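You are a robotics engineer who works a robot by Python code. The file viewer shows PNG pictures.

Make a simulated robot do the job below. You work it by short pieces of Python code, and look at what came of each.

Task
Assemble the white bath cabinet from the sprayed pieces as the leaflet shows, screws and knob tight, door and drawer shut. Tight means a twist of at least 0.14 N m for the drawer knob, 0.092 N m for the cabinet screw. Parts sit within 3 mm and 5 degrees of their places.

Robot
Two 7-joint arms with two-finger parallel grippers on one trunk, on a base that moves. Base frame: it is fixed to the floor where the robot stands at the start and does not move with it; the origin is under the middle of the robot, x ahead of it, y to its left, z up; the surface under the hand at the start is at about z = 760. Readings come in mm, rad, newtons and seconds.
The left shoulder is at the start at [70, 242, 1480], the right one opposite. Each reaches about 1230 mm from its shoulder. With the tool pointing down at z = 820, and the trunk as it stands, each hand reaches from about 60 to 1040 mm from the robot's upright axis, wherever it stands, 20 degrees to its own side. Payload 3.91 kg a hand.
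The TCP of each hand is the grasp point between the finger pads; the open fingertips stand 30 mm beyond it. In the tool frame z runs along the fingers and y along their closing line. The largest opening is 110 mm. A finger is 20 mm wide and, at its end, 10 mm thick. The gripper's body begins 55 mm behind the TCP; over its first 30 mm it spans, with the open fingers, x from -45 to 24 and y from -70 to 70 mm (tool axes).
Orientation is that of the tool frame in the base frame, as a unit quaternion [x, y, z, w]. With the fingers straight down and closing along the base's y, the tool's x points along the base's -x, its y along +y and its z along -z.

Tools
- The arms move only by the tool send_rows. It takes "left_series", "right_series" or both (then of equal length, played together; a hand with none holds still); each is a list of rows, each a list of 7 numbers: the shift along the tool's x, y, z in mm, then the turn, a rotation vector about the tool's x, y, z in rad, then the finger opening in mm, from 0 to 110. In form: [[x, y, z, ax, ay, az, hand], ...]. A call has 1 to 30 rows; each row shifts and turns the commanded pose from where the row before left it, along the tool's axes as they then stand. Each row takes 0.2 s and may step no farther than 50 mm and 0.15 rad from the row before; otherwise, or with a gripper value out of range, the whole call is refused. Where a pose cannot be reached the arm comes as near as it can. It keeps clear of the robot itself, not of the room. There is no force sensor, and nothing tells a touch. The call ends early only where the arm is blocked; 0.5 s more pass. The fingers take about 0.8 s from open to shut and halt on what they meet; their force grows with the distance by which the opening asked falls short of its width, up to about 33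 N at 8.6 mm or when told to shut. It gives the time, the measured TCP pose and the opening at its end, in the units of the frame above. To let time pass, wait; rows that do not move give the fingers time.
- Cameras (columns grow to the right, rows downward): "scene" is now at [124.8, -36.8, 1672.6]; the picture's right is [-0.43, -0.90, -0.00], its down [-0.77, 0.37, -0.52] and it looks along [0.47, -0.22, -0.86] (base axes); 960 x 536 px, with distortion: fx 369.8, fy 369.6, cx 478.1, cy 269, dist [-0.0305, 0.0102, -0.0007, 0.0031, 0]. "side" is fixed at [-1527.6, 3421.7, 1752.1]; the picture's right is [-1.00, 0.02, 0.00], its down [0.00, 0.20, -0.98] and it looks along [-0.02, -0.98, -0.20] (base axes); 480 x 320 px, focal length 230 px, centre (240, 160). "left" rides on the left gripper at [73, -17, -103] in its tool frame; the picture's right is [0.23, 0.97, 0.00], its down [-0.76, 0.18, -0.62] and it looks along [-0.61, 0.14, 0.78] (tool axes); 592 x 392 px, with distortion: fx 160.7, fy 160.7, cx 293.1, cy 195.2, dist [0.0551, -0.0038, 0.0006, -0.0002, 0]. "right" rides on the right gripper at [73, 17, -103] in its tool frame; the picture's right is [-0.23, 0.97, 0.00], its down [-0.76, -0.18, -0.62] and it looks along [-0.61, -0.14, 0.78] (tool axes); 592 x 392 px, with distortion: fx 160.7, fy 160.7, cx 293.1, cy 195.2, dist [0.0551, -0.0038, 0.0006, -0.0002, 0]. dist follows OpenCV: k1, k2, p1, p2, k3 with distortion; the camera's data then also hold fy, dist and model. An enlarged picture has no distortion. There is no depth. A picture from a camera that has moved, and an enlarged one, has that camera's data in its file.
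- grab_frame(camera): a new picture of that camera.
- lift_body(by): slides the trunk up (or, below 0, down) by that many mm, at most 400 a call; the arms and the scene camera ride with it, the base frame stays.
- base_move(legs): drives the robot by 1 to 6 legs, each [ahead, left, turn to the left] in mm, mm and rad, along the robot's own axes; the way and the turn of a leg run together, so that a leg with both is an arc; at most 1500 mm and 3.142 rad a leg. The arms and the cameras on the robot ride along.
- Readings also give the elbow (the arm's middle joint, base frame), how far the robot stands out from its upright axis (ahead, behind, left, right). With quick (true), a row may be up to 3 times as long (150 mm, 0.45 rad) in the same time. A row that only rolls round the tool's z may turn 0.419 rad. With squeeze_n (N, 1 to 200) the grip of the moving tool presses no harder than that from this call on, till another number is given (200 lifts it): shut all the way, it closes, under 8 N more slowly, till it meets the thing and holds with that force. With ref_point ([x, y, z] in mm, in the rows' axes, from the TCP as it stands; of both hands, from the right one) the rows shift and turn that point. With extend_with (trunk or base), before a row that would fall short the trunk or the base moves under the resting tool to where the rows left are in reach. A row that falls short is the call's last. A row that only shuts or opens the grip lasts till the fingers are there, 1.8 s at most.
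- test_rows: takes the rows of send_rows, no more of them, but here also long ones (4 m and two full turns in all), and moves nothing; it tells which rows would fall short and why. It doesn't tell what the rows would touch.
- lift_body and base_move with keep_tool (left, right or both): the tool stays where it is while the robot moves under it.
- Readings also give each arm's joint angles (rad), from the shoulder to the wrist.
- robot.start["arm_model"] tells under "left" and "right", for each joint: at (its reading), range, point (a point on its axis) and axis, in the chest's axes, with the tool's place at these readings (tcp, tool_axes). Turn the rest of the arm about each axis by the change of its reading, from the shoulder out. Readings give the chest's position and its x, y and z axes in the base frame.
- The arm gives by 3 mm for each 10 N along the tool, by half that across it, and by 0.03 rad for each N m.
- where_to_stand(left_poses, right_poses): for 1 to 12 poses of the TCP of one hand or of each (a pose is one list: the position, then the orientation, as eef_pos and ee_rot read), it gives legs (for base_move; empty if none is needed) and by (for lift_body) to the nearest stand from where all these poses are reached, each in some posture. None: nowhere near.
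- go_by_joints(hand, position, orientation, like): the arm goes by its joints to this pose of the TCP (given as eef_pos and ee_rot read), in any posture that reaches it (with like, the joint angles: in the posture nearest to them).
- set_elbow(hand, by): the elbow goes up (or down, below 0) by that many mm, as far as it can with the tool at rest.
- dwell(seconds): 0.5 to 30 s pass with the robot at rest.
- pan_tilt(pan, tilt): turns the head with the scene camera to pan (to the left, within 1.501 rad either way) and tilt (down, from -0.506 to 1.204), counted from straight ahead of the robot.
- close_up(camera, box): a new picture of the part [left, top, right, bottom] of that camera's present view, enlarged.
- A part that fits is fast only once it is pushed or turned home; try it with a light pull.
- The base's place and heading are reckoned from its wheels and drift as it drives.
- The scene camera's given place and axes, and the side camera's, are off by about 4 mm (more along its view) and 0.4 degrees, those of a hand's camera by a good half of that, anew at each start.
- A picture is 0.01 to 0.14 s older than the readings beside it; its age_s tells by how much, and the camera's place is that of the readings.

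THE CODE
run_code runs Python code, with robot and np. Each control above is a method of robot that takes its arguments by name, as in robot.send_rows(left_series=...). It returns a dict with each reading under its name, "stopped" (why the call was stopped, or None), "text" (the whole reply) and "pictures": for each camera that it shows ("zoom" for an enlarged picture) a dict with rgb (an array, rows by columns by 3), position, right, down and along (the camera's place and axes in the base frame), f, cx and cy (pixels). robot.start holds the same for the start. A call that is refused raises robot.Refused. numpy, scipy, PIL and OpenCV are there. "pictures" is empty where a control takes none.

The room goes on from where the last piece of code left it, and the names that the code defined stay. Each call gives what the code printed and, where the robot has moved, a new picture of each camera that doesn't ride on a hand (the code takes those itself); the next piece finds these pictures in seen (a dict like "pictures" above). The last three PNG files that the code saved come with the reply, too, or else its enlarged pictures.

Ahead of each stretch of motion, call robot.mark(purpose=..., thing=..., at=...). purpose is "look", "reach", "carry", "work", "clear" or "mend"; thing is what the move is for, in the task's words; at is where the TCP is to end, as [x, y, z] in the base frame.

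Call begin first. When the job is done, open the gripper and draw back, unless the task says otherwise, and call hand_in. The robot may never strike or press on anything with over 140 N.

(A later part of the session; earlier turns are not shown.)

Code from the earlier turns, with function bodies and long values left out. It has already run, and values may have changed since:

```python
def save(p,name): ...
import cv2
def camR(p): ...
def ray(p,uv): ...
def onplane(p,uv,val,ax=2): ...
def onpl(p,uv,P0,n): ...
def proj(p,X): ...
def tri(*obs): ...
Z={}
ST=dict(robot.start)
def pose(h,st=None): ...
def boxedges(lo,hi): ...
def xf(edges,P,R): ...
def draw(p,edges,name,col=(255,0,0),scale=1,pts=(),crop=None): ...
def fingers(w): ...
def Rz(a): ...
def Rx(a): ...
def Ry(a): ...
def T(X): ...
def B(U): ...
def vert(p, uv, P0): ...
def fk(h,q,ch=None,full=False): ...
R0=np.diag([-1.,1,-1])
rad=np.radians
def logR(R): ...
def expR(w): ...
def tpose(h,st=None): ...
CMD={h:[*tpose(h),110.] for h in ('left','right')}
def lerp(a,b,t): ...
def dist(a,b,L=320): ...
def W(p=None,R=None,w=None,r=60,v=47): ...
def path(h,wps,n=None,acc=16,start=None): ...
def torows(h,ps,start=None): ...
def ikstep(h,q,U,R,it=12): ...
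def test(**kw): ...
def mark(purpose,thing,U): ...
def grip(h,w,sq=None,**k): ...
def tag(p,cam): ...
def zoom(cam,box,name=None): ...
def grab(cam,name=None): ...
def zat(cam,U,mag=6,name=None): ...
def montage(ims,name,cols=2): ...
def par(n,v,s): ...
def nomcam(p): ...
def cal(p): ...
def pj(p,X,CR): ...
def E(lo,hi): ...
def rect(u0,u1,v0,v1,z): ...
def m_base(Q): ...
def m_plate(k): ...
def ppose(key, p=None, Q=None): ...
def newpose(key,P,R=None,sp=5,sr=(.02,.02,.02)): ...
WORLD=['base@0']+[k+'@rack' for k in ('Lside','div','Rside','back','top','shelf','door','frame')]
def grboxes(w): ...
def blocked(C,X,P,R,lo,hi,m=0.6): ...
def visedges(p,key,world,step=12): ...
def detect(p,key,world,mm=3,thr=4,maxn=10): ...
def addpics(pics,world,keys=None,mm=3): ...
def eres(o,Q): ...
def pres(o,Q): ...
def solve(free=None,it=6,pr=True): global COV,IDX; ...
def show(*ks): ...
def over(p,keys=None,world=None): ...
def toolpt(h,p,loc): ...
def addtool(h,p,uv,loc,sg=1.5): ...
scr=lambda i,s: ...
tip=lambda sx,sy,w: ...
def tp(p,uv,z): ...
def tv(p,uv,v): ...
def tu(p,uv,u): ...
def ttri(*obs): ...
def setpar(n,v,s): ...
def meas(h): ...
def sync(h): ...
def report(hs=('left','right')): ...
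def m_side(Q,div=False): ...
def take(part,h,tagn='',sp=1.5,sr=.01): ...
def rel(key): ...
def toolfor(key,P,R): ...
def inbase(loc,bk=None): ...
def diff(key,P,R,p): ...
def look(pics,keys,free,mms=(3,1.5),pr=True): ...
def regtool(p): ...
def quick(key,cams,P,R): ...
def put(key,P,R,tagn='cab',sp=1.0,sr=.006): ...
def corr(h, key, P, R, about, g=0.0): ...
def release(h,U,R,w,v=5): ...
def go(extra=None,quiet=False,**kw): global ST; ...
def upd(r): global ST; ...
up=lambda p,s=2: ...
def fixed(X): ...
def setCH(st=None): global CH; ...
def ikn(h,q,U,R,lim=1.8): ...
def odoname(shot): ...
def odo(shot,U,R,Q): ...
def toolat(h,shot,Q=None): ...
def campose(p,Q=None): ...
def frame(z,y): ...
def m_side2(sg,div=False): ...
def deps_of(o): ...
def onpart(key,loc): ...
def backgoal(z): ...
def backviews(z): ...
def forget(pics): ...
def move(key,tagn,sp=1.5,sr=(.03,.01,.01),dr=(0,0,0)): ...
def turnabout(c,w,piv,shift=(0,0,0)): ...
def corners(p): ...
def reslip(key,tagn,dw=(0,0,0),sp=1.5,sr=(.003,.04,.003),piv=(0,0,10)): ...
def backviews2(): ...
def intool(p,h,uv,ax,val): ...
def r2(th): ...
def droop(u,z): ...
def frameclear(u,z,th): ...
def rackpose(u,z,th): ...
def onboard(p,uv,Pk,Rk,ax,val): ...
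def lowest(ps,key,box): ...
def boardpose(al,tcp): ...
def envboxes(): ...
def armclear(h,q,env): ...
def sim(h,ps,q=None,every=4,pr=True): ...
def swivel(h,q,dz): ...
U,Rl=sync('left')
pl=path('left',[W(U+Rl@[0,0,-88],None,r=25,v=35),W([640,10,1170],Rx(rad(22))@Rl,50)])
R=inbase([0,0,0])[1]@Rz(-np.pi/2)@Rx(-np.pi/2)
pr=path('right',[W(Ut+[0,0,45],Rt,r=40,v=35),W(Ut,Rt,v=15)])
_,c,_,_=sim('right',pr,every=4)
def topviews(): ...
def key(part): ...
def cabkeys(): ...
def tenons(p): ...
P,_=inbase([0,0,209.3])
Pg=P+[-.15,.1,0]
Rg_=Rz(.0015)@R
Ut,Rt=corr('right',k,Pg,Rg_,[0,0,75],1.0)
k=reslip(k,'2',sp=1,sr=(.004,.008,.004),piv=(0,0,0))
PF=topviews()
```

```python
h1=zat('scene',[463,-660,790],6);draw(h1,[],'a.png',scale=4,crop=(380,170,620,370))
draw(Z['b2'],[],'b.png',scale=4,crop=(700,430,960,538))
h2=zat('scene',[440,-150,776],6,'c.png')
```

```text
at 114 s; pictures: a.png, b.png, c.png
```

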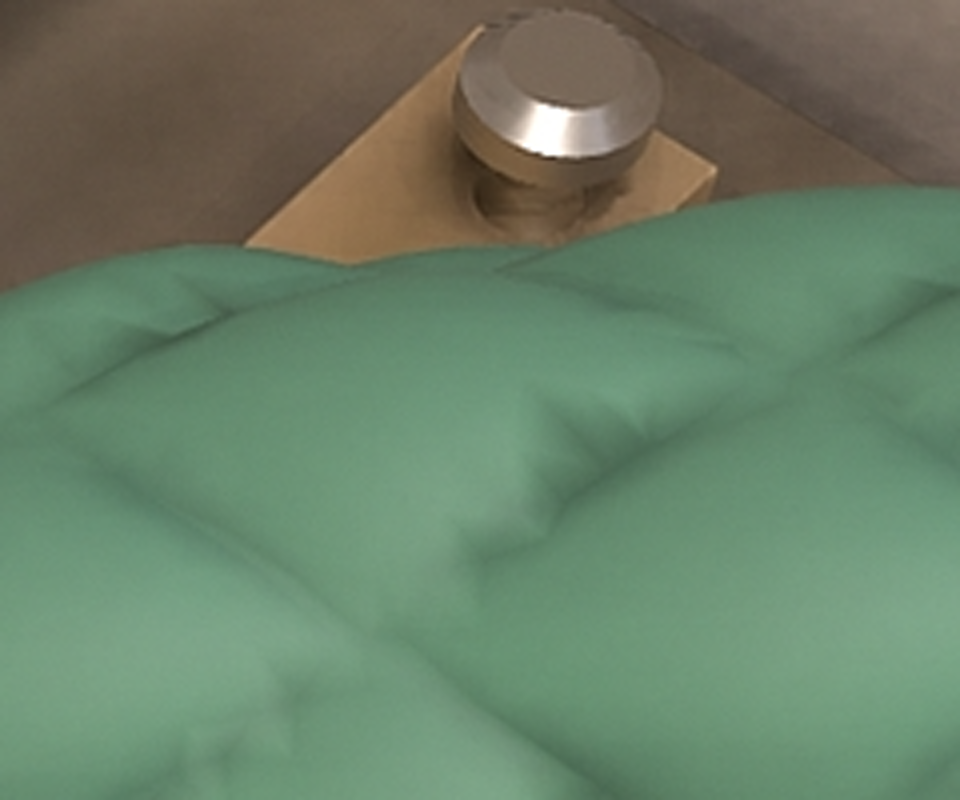

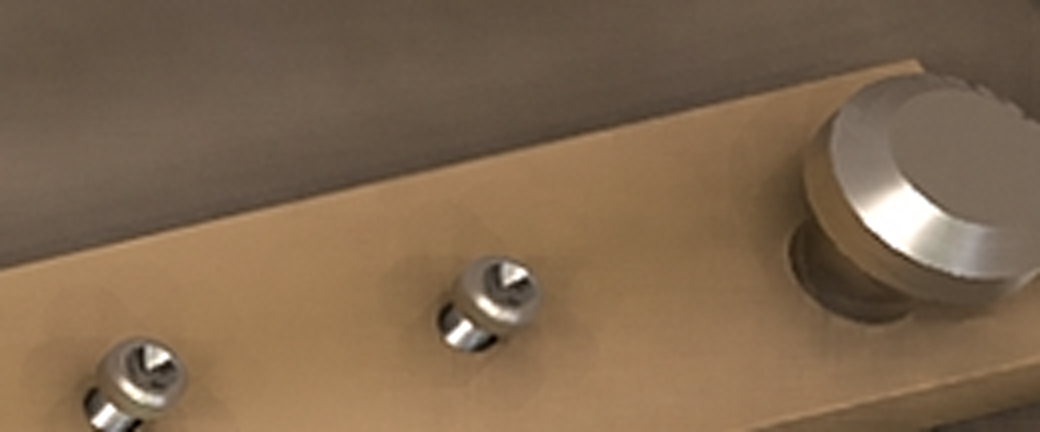

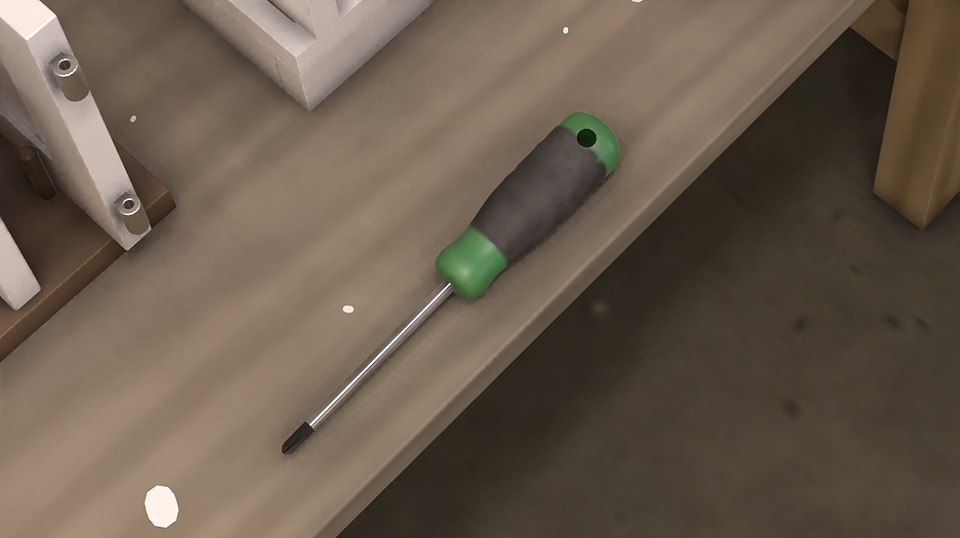

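```python
S1=ttri((Z['b2'],(736.5,521.5)),(Z['w2'],(438,92)));S2=ttri((Z['b2'],(825.3,501.5)),(Z['w2'],(360,95)));print(S1,S2)
print('screwdriver',ttri((Z['b3'],(176,350)),(h2,(284,453))),ttri((Z['b3'],(410,293)),(h2,(451,286))),ttri((Z['b3'],(611,230)),(h2,(586,138))))
mark('clear','top board',CMD['right'][0]+[-90,0,0])
grip('right',34);Pk,Rk=ppose(k,PF[0]);kt=put(k,Pk,Rk)
U,Rr=sync('right');Uh=S1[0]+[0,0,58]
pr=path('right',[W(U+[-85,0,0],None,r=12,v=30),W([470,-470,985],Ry(rad(-40))@Rz(rad(35))@R0,26,r=100),W(Uh+[0,0,50],R0,22,r=40),W(Uh,R0,v=25)])
_,c,_,_=sim('right',pr,every=4);tt=robot.test_rows(right_series=torows('right',pr[:30]))['text'];print(len(pr),tt)
def handclear(ps,env=None,h='right',skip=()):
    env=[e for e in (env or envboxes()) if not e[0].startswith(skip or ('#',))];best=(1e9,'');out=[]
    sg=1 if h=='right' else -1
    for i,(U,R,w) in enumerate(ps):
        bx=[([-10,w/2,-55],[10,w/2+17,0]),([-10,-w/2-17,-55],[10,-w/2,0]),([-10,w/2,0],[10,w/2+10,30]),([-10,-w/2-10,0],[10,-w/2,30]),([-24,-57,-110],[24,57,-55]),([-47,-40,-150],[40,40,-70]),([-50,-50,-240],[50,50,-150]),([55,17*sg-19,-122],[93,17*sg+19,-84])]
        X=np.concatenate([np.stack(np.meshgrid(*[np.linspace(a,b,5) for a,b in zip(lo,hi)]),-1).reshape(-1,3) for lo,hi in bx])@R.T+U
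        for n,P_,R_,(lo,hi) in env:
            Y=(X-P_)@R_;d=np.linalg.norm(np.maximum(0,np.maximum(lo-Y,Y-np.array(hi))),axis=1).min();best=min(best,(round(d),n,i))
    return best
_env0=envboxes
EXTRA={'drawer':([527,-727,760],[700,-578,862])}
def envboxes(): return _env0()+[(n,np.zeros(3),np.eye(3),b) for n,b in EXTRA.items()]
print(handclear(pr[4:]))
```

```text
(array([ 464.5, -622.2,  784.2]), [0.3, 0.3]) (array([ 464.5, -667.6,  783. ]), [0.2, 0.2])
screwdriver (array([441.5, -34. , 765.7]), [0.3, 0.3]) (array([ 440.6, -136.5,  770.6]), [0.4, 0.4]) (array([ 440.1, -224.6,  789. ]), [0.0, 0.0])
t 114.5 rows 1
right at [ 595.8 -350.3 1021.3] err [-0.9  0.5  1.5] mrad [  0. -13.  -0.] read-cam [ 9.9  6.1 -0.5] w 33.7 q [ 0.54  0.99 -1.2   1.86 -1.25 -0.6   0.66] elb [ -13. -544. 1211.]
3 [ 510. -353. 1020.] [ 0.43  1.14 -1.21  2.   -1.28 -0.69  0.72] elb [ -80. -563. 1256.] wr [ 311. -349. 1029.] (77, 'upper-win') 
7 [ 493. -404. 1005.] [ 0.52  1.24 -1.23  2.06 -0.57 -0.6   0.58] elb [ -92. -581. 1305.] wr [ 308. -380. 1082.] (59, 'upper-win') 
11 [ 476. -456.  989.] [ 0.77  1.31 -1.4   2.02  0.31 -0.52  0.3 ] elb [ -85. -598. 1359.] wr [ 330. -442. 1127.] (42, 'upper-win') 
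15 [ 468. -530.  949.] [ 0.94  1.27 -1.51  1.83  0.97 -0.72  0.07] elb [ -51. -603. 1367.] wr [ 381. -517. 1128.] (37, 'upper-win') 
19 [ 465. -610.  898.] [ 0.99  1.14 -1.53  1.52  1.31 -1.02  0.03] elb [  11. -596. 1341.] wr [ 446. -604. 1095.] (44, 'upper-win') 
22 [ 464. -622.  842.] [ 0.95  1.07 -1.55  1.39  1.35 -1.01  0.01] elb [  38. -586. 1313.] wr [ 456. -619. 1039.] (54, 'upper-win') 
right min clearance (37, 'upper-win') max err 0.0 limit margin 0.45
23 every row is in reach
(18, 'top@cab', 0)
at 115 s; pictures: scene, side
```

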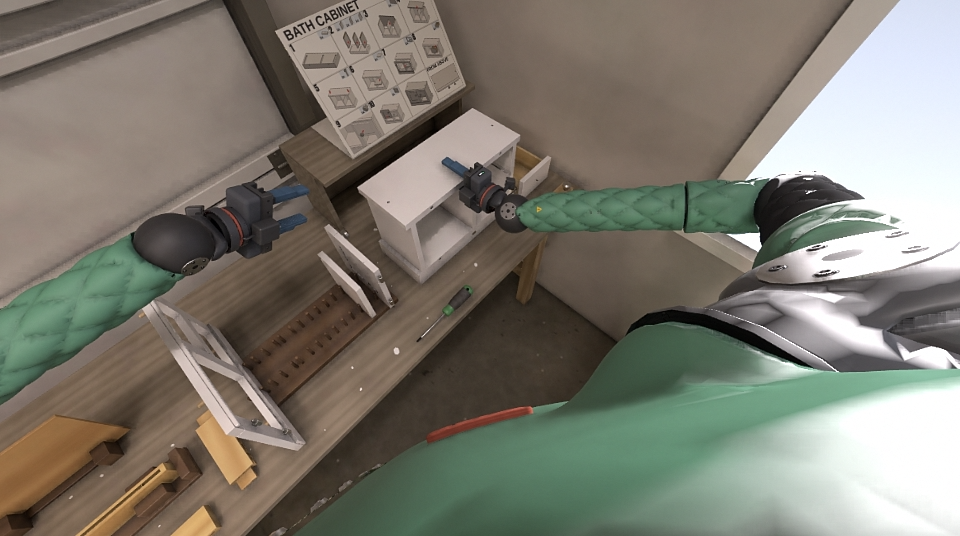

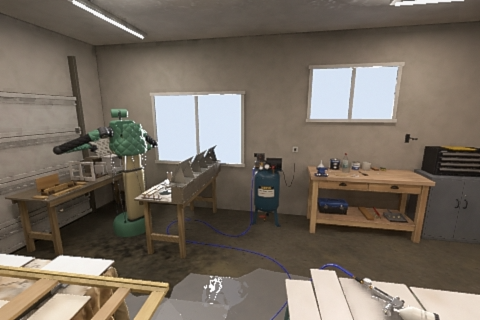

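```python
mark('reach','cabinet screw',Uh);go(right=pr)
a1=zat('right',S1[0],6);a2=zat('right',S2[0],6);a3=zat('scene',S1[0]+[0,0,20],6);a4=zat('right',[464,-712,795],4)
PF=[zat('scene',[620,-200,1000],6),zat('scene',[620,-480,1000],6),zat('scene',[560,-300,850],4),zat('left',[640,-170,1020],3.5),zat('left',[700,-300,1020],2),zat('right',[556,-520,830],2),zat('scene',[560,-500,850],6)]
look(PF,cabkeys()+[kt],[kt]+cabkeys()[1:4],(2,1.2));show(kt,*cabkeys())
montage([up(a1),up(a2)],'a.png');montage([a3['rgb'],over(PF[1])],'b.png');save(a4,'c.png')
```

```text
t 119.6 rows 23
right at [ 464.  -623.1  843.7] err [-0.5 -0.9  1.5] mrad [-4. -4. -1.] read-cam [13.2  5.  -1.4] w 22.0 q [ 1.    1.04 -1.6   1.37  1.36 -1.    0.01] elb [  54. -587. 1315.]
n 1119 median 0.24 >3: 0.0
top@cab [ 555.  -357.7 1022.4   -0.4   -0.6   -0.1] +- [0.3 0.3 0.4 1.1 1.9 1.2]
base@0 [ 556.  -357.7  812.3   -0.1   -0.2   -4.2] +- [ 0. -0.  0. -0. -0. -0.]
Lside@t2 [ 556.1 -177.4  812.3   -1.2   -0.7   -0.5] +- [0.3 0.3 0.5 1.9 2.2 1.4]
div@t2 [ 556.  -377.7  813.    -1.2    0.9   -1.7] +- [0.3 0.2 0.1 1.4 1.8 1.5]
Rside@t2 [ 554.9 -537.6  812.3   -2.4   -1.    -0.5] +- [0.4 0.4 0.5 2.9 2.3 3.2]
back@cab [ 710.2 -358.4  813.4   -1.1    0.2    0.7] +- [ 0. -0.  0. -0.  0.  0.]
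at 120 s; pictures: scene, side, b.png, c.png
```

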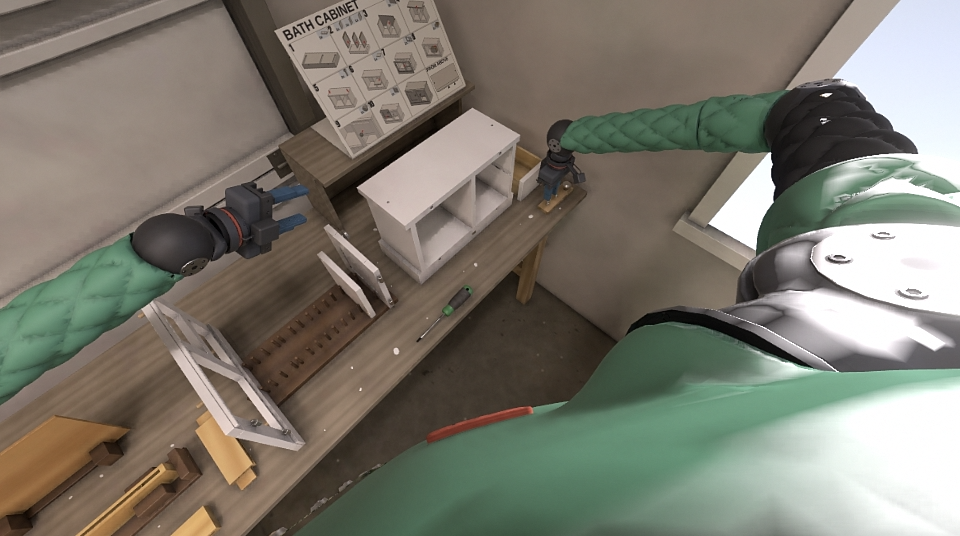

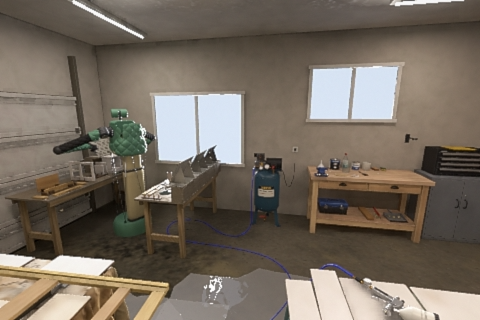

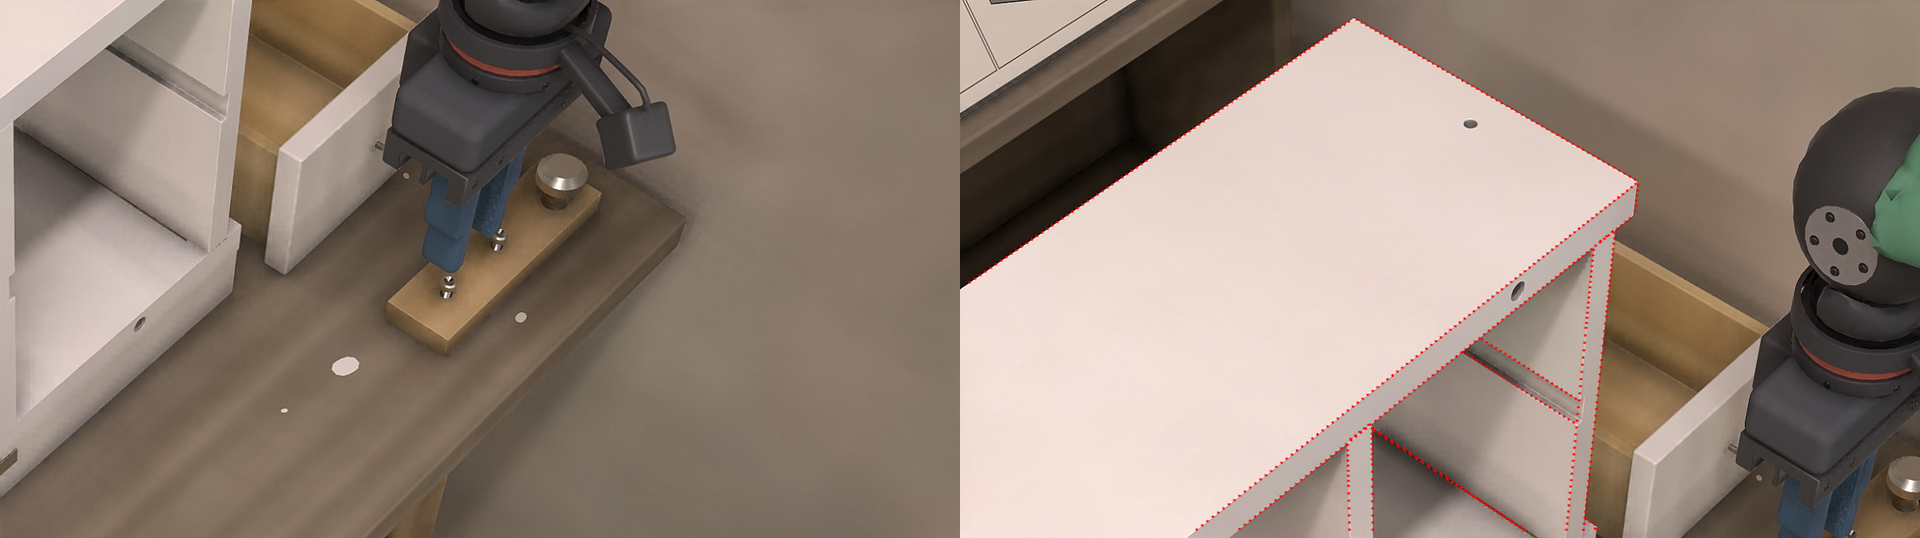

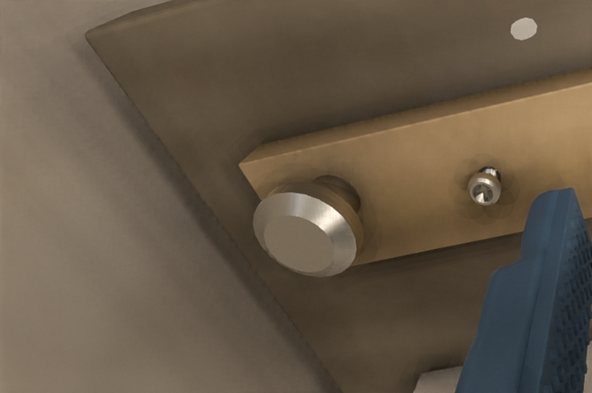

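```python
def crop(p,X,half=50,s=5):
    c=pj(p,np.array(X,float),campose(p))[0];H,Wd=p['rgb'].shape[:2]
    x0=int(np.clip(round(c[0])-half,0,Wd-2*half));y0=int(np.clip(round(c[1])-half,0,H-2*half))
    im=cv2.resize(p['rgb'][y0:y0+2*half,x0:x0+2*half],None,fx=s,fy=s,interpolation=cv2.INTER_CUBIC);return im,(p,x0,y0,s)
CR=[]
def crops(lst,name,cols=3):
    global CR
    o=[crop(*a) for a in lst];CR=[b for a,b in o];ims=[a for a,b in o];montage(ims,name,cols);CR.append((max(i.shape[1] for i in ims),max(i.shape[0] for i in ims),cols))
def cp(x,y):
    w,h,cols=CR[-1];i=int(y//h)*cols+int(x//w);p,x0,y0,s=CR[i];return p,(x0+((x%w)+.5)/s-.5,y0+((y%h)+.5)/s-.5)
crops([(a1,S1[0],50,5),(a3,S1[0],25,10),(Z['b2'],S1[0],25,10),(a2,S2[0],50,5),(a3,S2[0],25,10),(Z['b2'],S2[0],25,10)],'a.png')
```

```text
at 120 s; pictures: a.png
```

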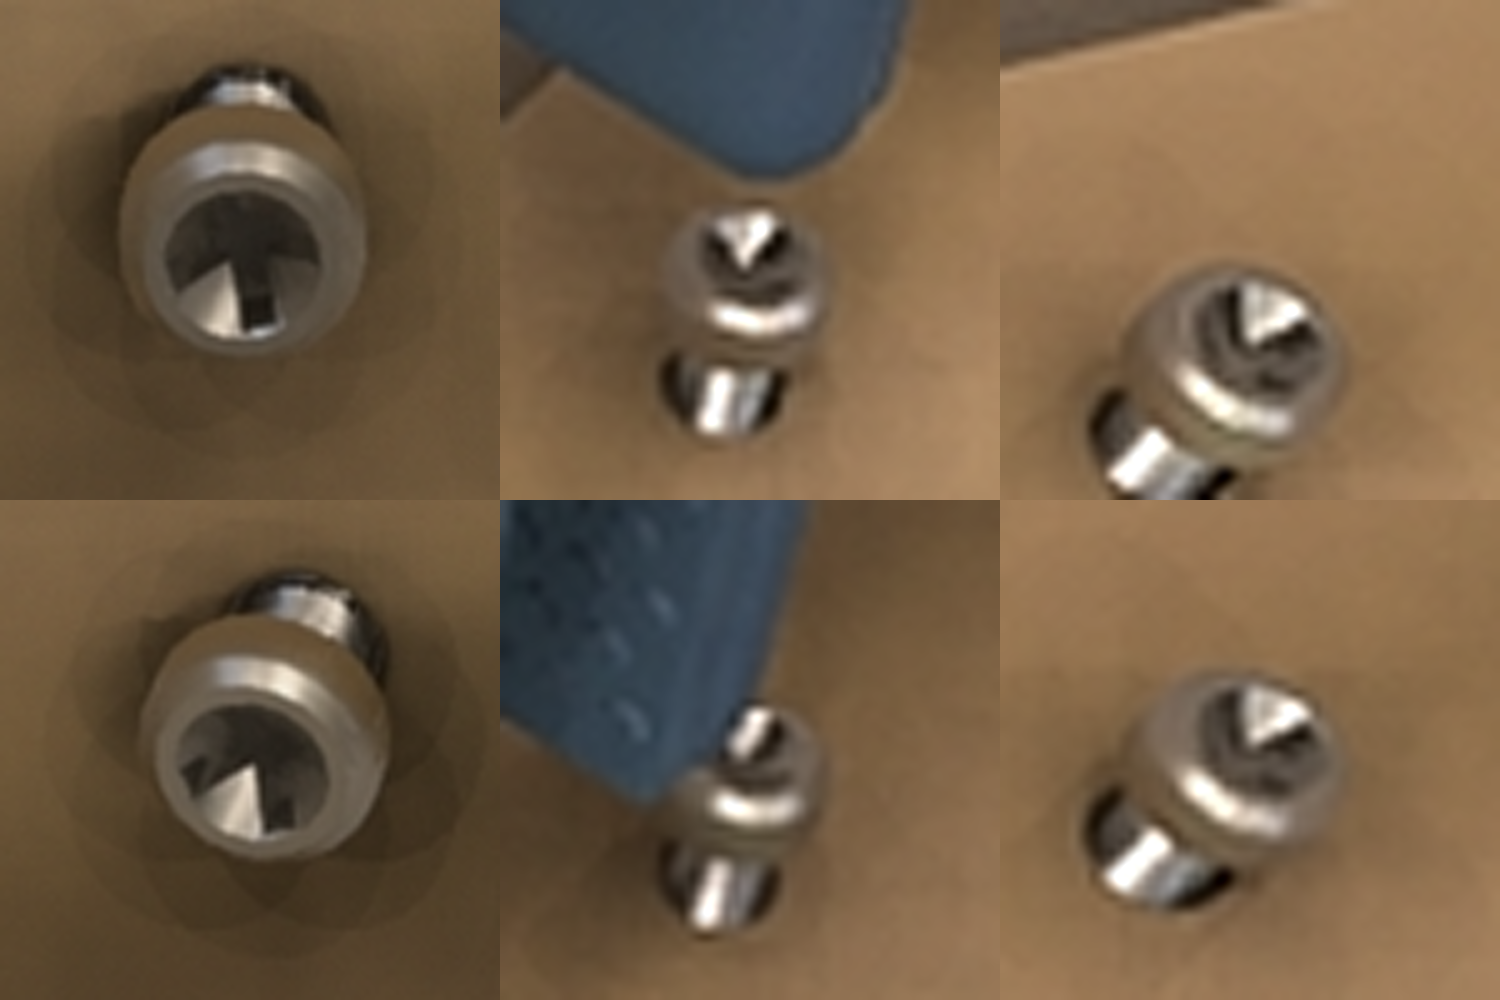

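```python
S1=ttri(cp(243,263),cp(748,258),cp(1255,335));S2=ttri(cp(252,772),cp(748,752),cp(1255,742));print(S1,S2)
print('head d',np.linalg.norm(tp(*cp(120,230),S1[0][2]-2)-tp(*cp(367,230),S1[0][2]-2)),'recess d',np.linalg.norm(tp(*cp(165,263),S1[0][2])-tp(*cp(321,263),S1[0][2])))
print('hole',ttri(cp(723,385),cp(1160,440)),ttri(cp(720,880),cp(1160,845),cp(305,650)),np.linalg.norm(tp(*cp(660,385),774)-tp(*cp(787,385),774)),np.linalg.norm(tp(*cp(692,400),774)-tp(*cp(765,400),774)))
print('knob',ttri((a4,(297,244)),(a3,(562,169)),(Z['w2'],(259,80))))
Pt_,Rt_=ppose(kt);print('holes',onboard(PF[0],(371,225),Pt_,Rt_,1,-9),onboard(PF[1],(1470-960,124),Pt_,Rt_,1,-9))
crops([(PF[0],onpart(kt,[-180,-9,80]),20,12),(PF[1],onpart(kt,[180,-9,80]),20,12)],'a.png')
```

```text
(array([ 465.1, -622.6,  783.5]), [0.0, 0.1, 0.1]) (array([ 465. , -667.9,  783.1]), [0.2, 0.1, 0.1])
head d 9.084579868630781 recess d 5.694528983169604
hole (array([ 465.2, -623.3,  772.8]), [0.1, 0.1]) (array([ 464.5, -667.3,  774.2]), [0.2, 0.1, 0.2]) 6.708470668828151 3.8542911218584726
knob (array([ 460. , -715.1,  799.5]), [0.8, 1.7, 1.4])
holes [-179.8   -9.    82.3] [179.1  -9.   79.6]
at 120 s; pictures: a.png
```

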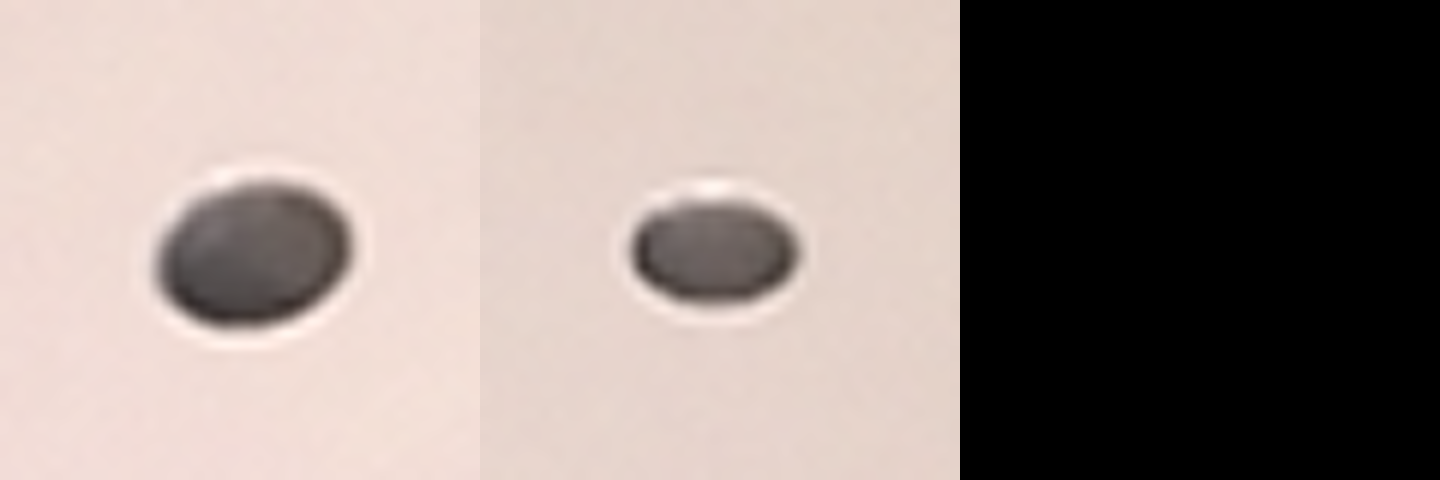

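```python
HL=tp(*cp(255,254),onpart(kt,[-180,-9,80])[2]);HR=tp(*cp(715,251),onpart(kt,[180,-9,80])[2]);print(HL,HR,onpart(kt,[-180,-9,80]),onpart(kt,[180,-9,80]))
U,Rr=sync('right');Ug=S1[0]+[0,0,30-6.5];mark('reach','cabinet screw',Ug)
go(right=path('right',[W(Ug+[0,0,12],R0,18,r=5,v=15),W(Ug,R0,18,v=6)]))
a1=zat('right',S1[0],6);a3=zat('scene',S1[0]+[0,0,20],6)
crops([(a1,S1[0],100,3),(a3,S1[0],50,6)],'a.png')
```

```text
[ 635.36 -177.92 1031.32] [ 634.28 -537.38 1031.17] [ 635.62 -177.97 1031.32] [ 634.46 -537.96 1031.17]
t 121.0 rows 5
right at [ 465.4 -624.   806.3] err [ 0.3 -1.4 -0.7] mrad [ 3.  2. -3.] read-cam [13.   5.1 -0.4] w 18.3 q [ 0.96  1.   -1.59  1.3   1.37 -0.96 -0.02] elb [  67. -576. 1295.]
at 121 s; pictures: scene, side, a.png
```

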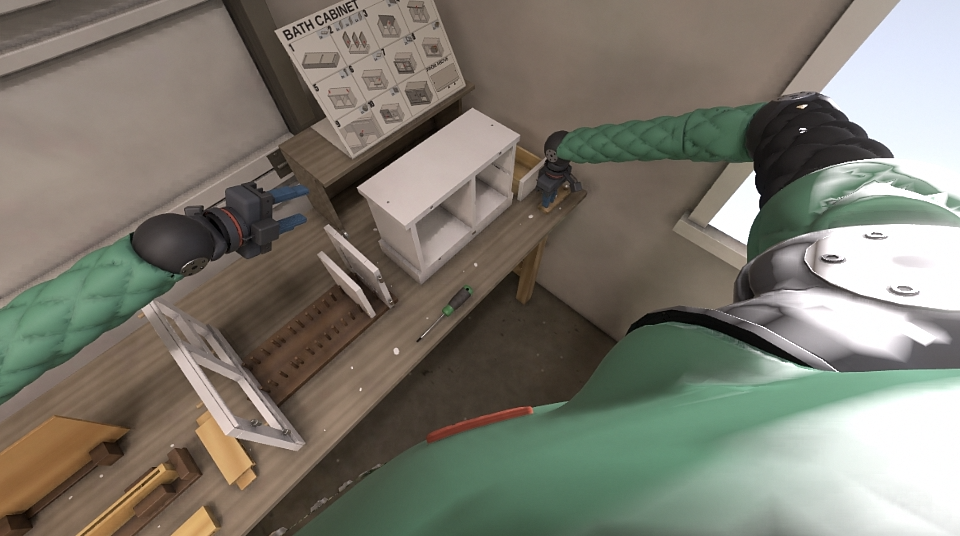

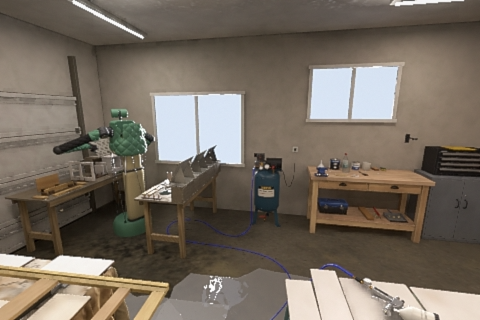

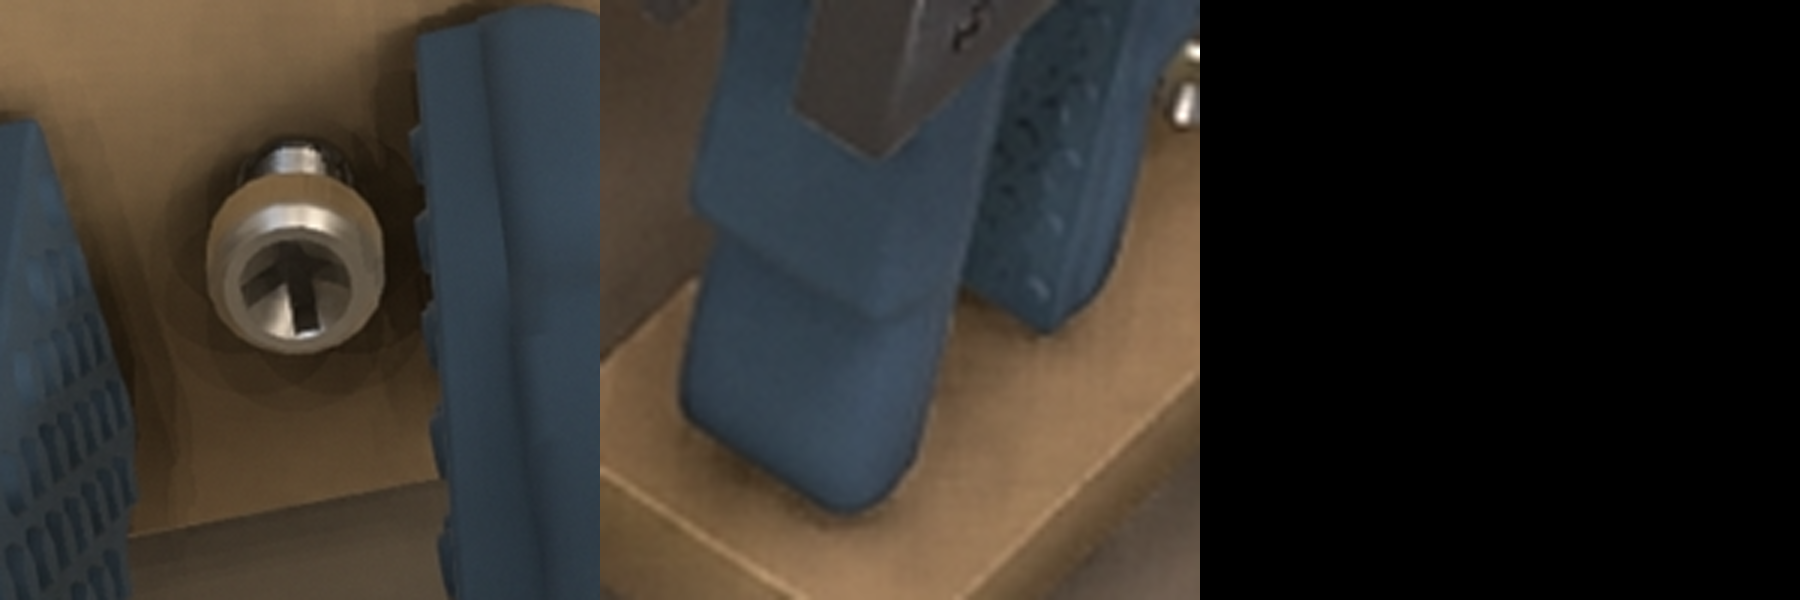

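```python
U,Rr=sync('right');print(intool(*cp(295,288)[:1],'right',cp(295,288)[1],2,23.5))
ps=path('right',[W(U+[0,1.6,0],None,v=4)]);ps.append((ps[-1][0],ps[-1][1],0.));go(right=ps)
U,Rr=sync('right');Uh=HR+[0,0,30+15+12]
pr=path('right',[W(U+[0,0,30],None,r=8,v=18),W([470,-600,1100],R0,r=45),W(Uh+[0,0,25],R0,r=25),W(Uh,R0,v=15)])
_,c,_,_=sim('right',pr,every=30);print(handclear(pr[3:]))
assert c>20 and ST['right_width']>7
mark('carry','cabinet screw',Uh);go(right=pr)
U,Rr=meas('right');tipX=U+Rr@[0,0,45]
a1=zat('right',tipX,6);a3=zat('scene',tipX,6);a4=zat('left',tipX,6)
PF=[a1,a3,zat('right',[600,-540,1031],2),zat('scene',[620,-200,1000],6),zat('left',[640,-300,1020],3)];look(PF,cabkeys()+[kt],[],(2,1.2))
crops([(a1,tipX,100,3),(a3,tipX,50,6),(a4,tipX,50,6)],'a.png')
```

```text
[ 0.6  1.1 23.5]
t 121.6 rows 2
right at [ 464.8 -621.2  806.5] err [-0.6  1.3  0.2] mrad [2. 0. 2.] read-cam [12.9  4.  -0.8] w 8.0 q [ 0.96  1.   -1.59  1.3   1.37 -0.96 -0.02] elb [  67. -578. 1296.]
13 [ 634. -537. 1088.] [ 1.26  0.95 -1.48  1.49  1.41 -1.39  0.17] elb [ 136. -583. 1380.] wr [ 625. -534. 1285.] (58, 'upper-win') 
right min clearance (29, 'upper-win') max err 0.001 limit margin 0.59
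(27, 'top@cab', 10)
t 124.8 rows 14
right at [ 637.  -535.9 1087. ] err [ 2.8  1.5 -1.2] mrad [-4.  7. -1.] read-cam [12.4  7.1 -0.2] w 7.9 q [ 1.28  0.92 -1.49  1.47  1.4  -1.4   0.18] elb [ 152. -579. 1374.]
n 366 median 0.16 >3: 0.0
at 125 s; pictures: scene, side, a.png
```

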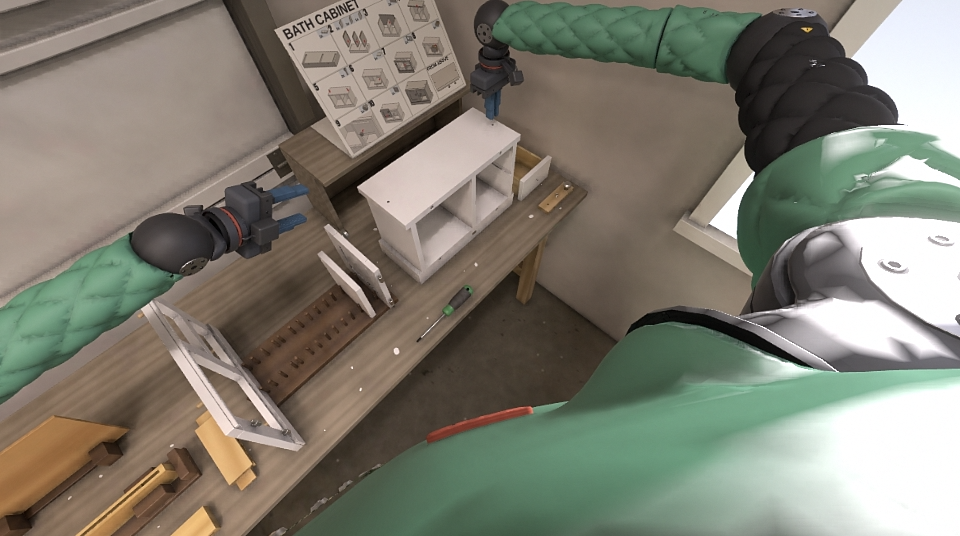

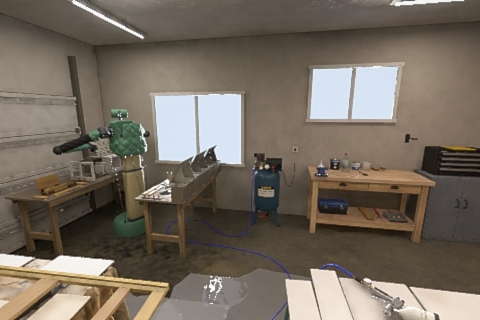

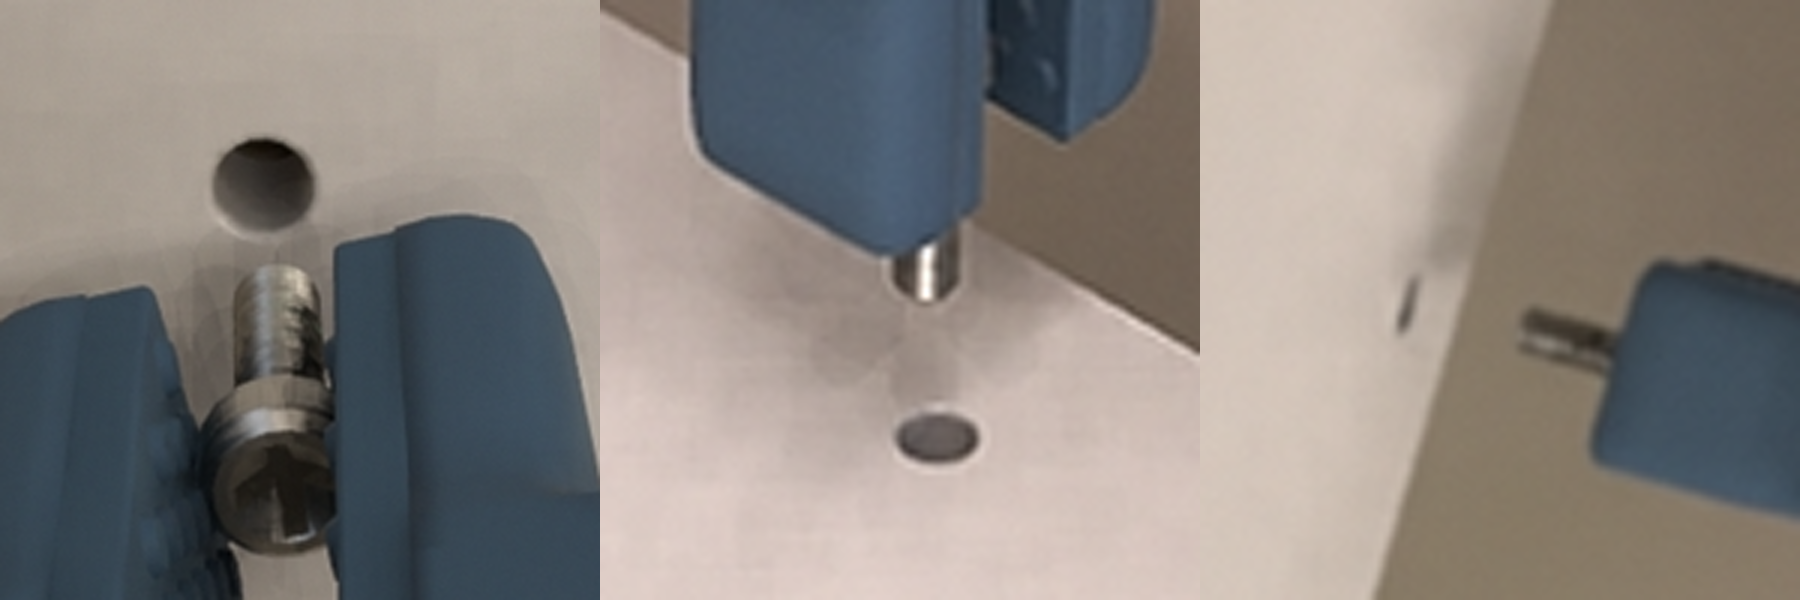

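```python
tipP,e1=ttri(cp(277,300),cp(927,279),cp(1526,330));hol,e2=ttri(cp(264,187),cp(937,437),cp(1408,304));U,Rr=sync('right');print(tipP,e1,hol,e2,'tip in tool',((tipP-U)@Rr).round(1),'head',intool(cp(276,490)[0],'right',cp(276,490)[1],1,0))
print(ttri(cp(277,300),cp(927,279))[0]-ttri(cp(264,187),cp(937,437))[0])
```

```text
[ 634.9 -536.8 1044.8] [0.2, 0.2, 0.2] [ 634.1 -537.6 1031.2] [0.2, 0.2, 0.2] tip in tool [ 1.3 -0.5 42.5] head [ 3.6  0.  17.6]
[ 0.8  0.8 13.5]
at 125 s; pictures: none, as the robot has not moved
```

```python
d=hol-tipP;Ua=U+d
mark('work','cabinet screw',Ua+[0,0,-10])
go(right=path('right',[W(Ua+[0,0,6],Rr,r=2,v=4),W(Ua+[0,0,-4],Rr,v=2.5)]))
def screwviews(X,name='a.png'):
    a=[zat('right',X,6),zat('scene',X,6),zat('left',X,6)];crops([(a[0],X,100,3),(a[1],X,50,6),(a[2],X,50,6)],name);return a
screwviews(hol+[0,0,5]);
```

```text
t 126.4 rows 7
right at [ 635.  -538.  1069.2] err [-0.7 -1.1 -0.5] mrad [-1.  0. -1.] read-cam [12.1  7.2  0.4] w 7.9 q [ 1.27  0.92 -1.51  1.46  1.4  -1.37  0.17] elb [ 151. -578. 1376.]
at 126 s; pictures: scene, side, a.png
```

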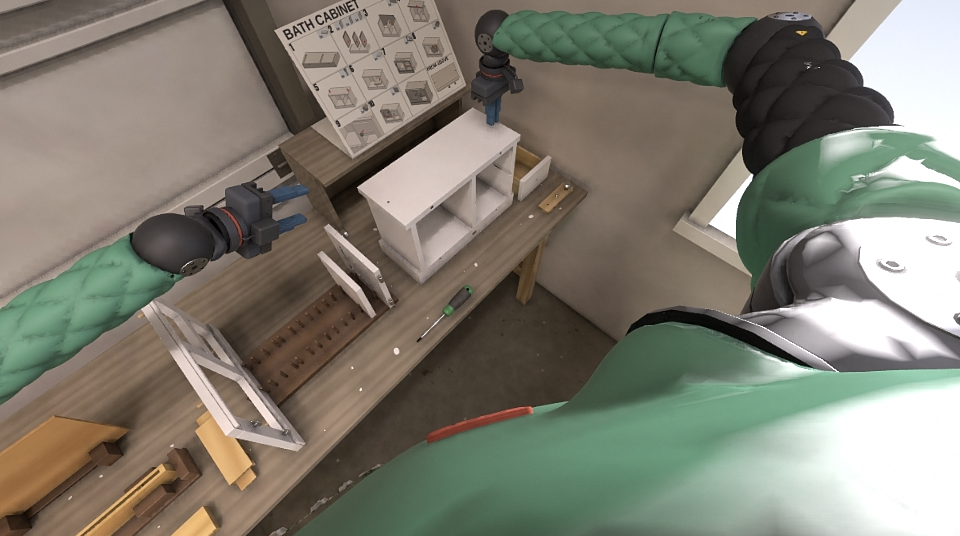

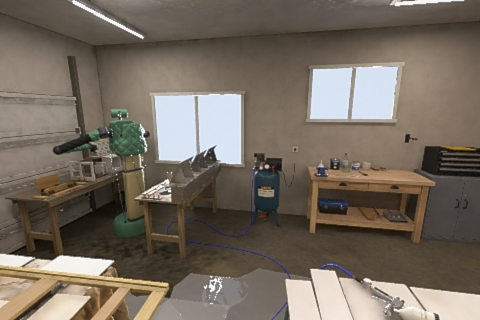

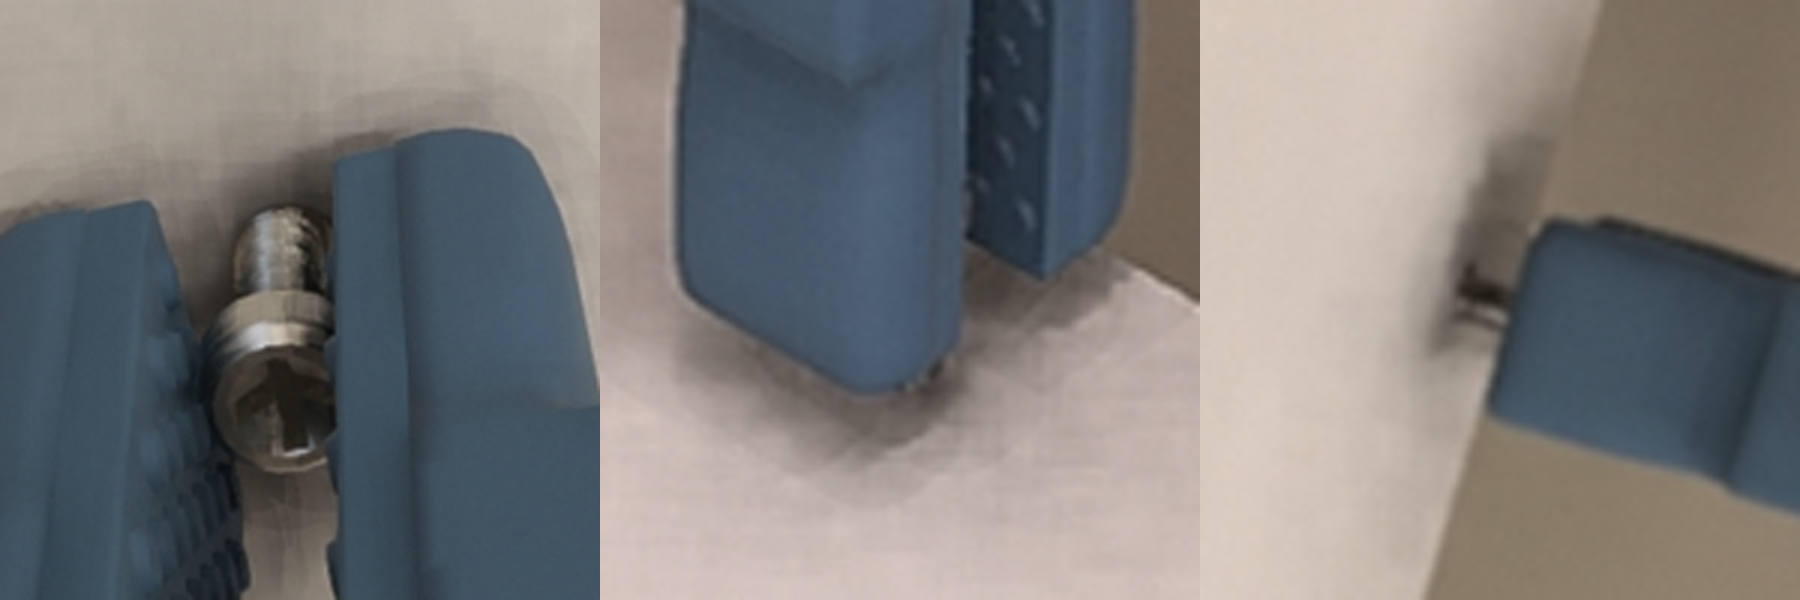

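```python
c=CMD['right'];ps=path('right',[W(c[0]+[0.3,0.5,-6],None,v=2.5)]);go(right=ps)
a=screwviews(hol+[0,0,5],'a.png')
mark('clear','cabinet screw',CMD['right'][0])
grip('right',20)
a=screwviews(hol+[0,0,5],'b.png')
```

```text
t 127.6 rows 4
right at [ 636.5 -536.8 1063.2] err [ 0.6 -0.4 -0.5] mrad [-0.  1. -1.] read-cam [12.6  6.7 -0.5] w 8.0 q [ 1.26  0.91 -1.51  1.45  1.4  -1.36  0.17] elb [ 152. -576. 1370.]
t 128.5 rows 1
right at [ 636.6 -537.4 1063. ] err [ 0.6 -1.  -0.7] mrad [1. 0. 7.] read-cam [12.5  7.4  0. ] w 20.0 q [ 1.26  0.91 -1.51  1.45  1.4  -1.36  0.16] elb [ 152. -576. 1370.]
at 129 s; pictures: scene, side, a.png, b.png
```

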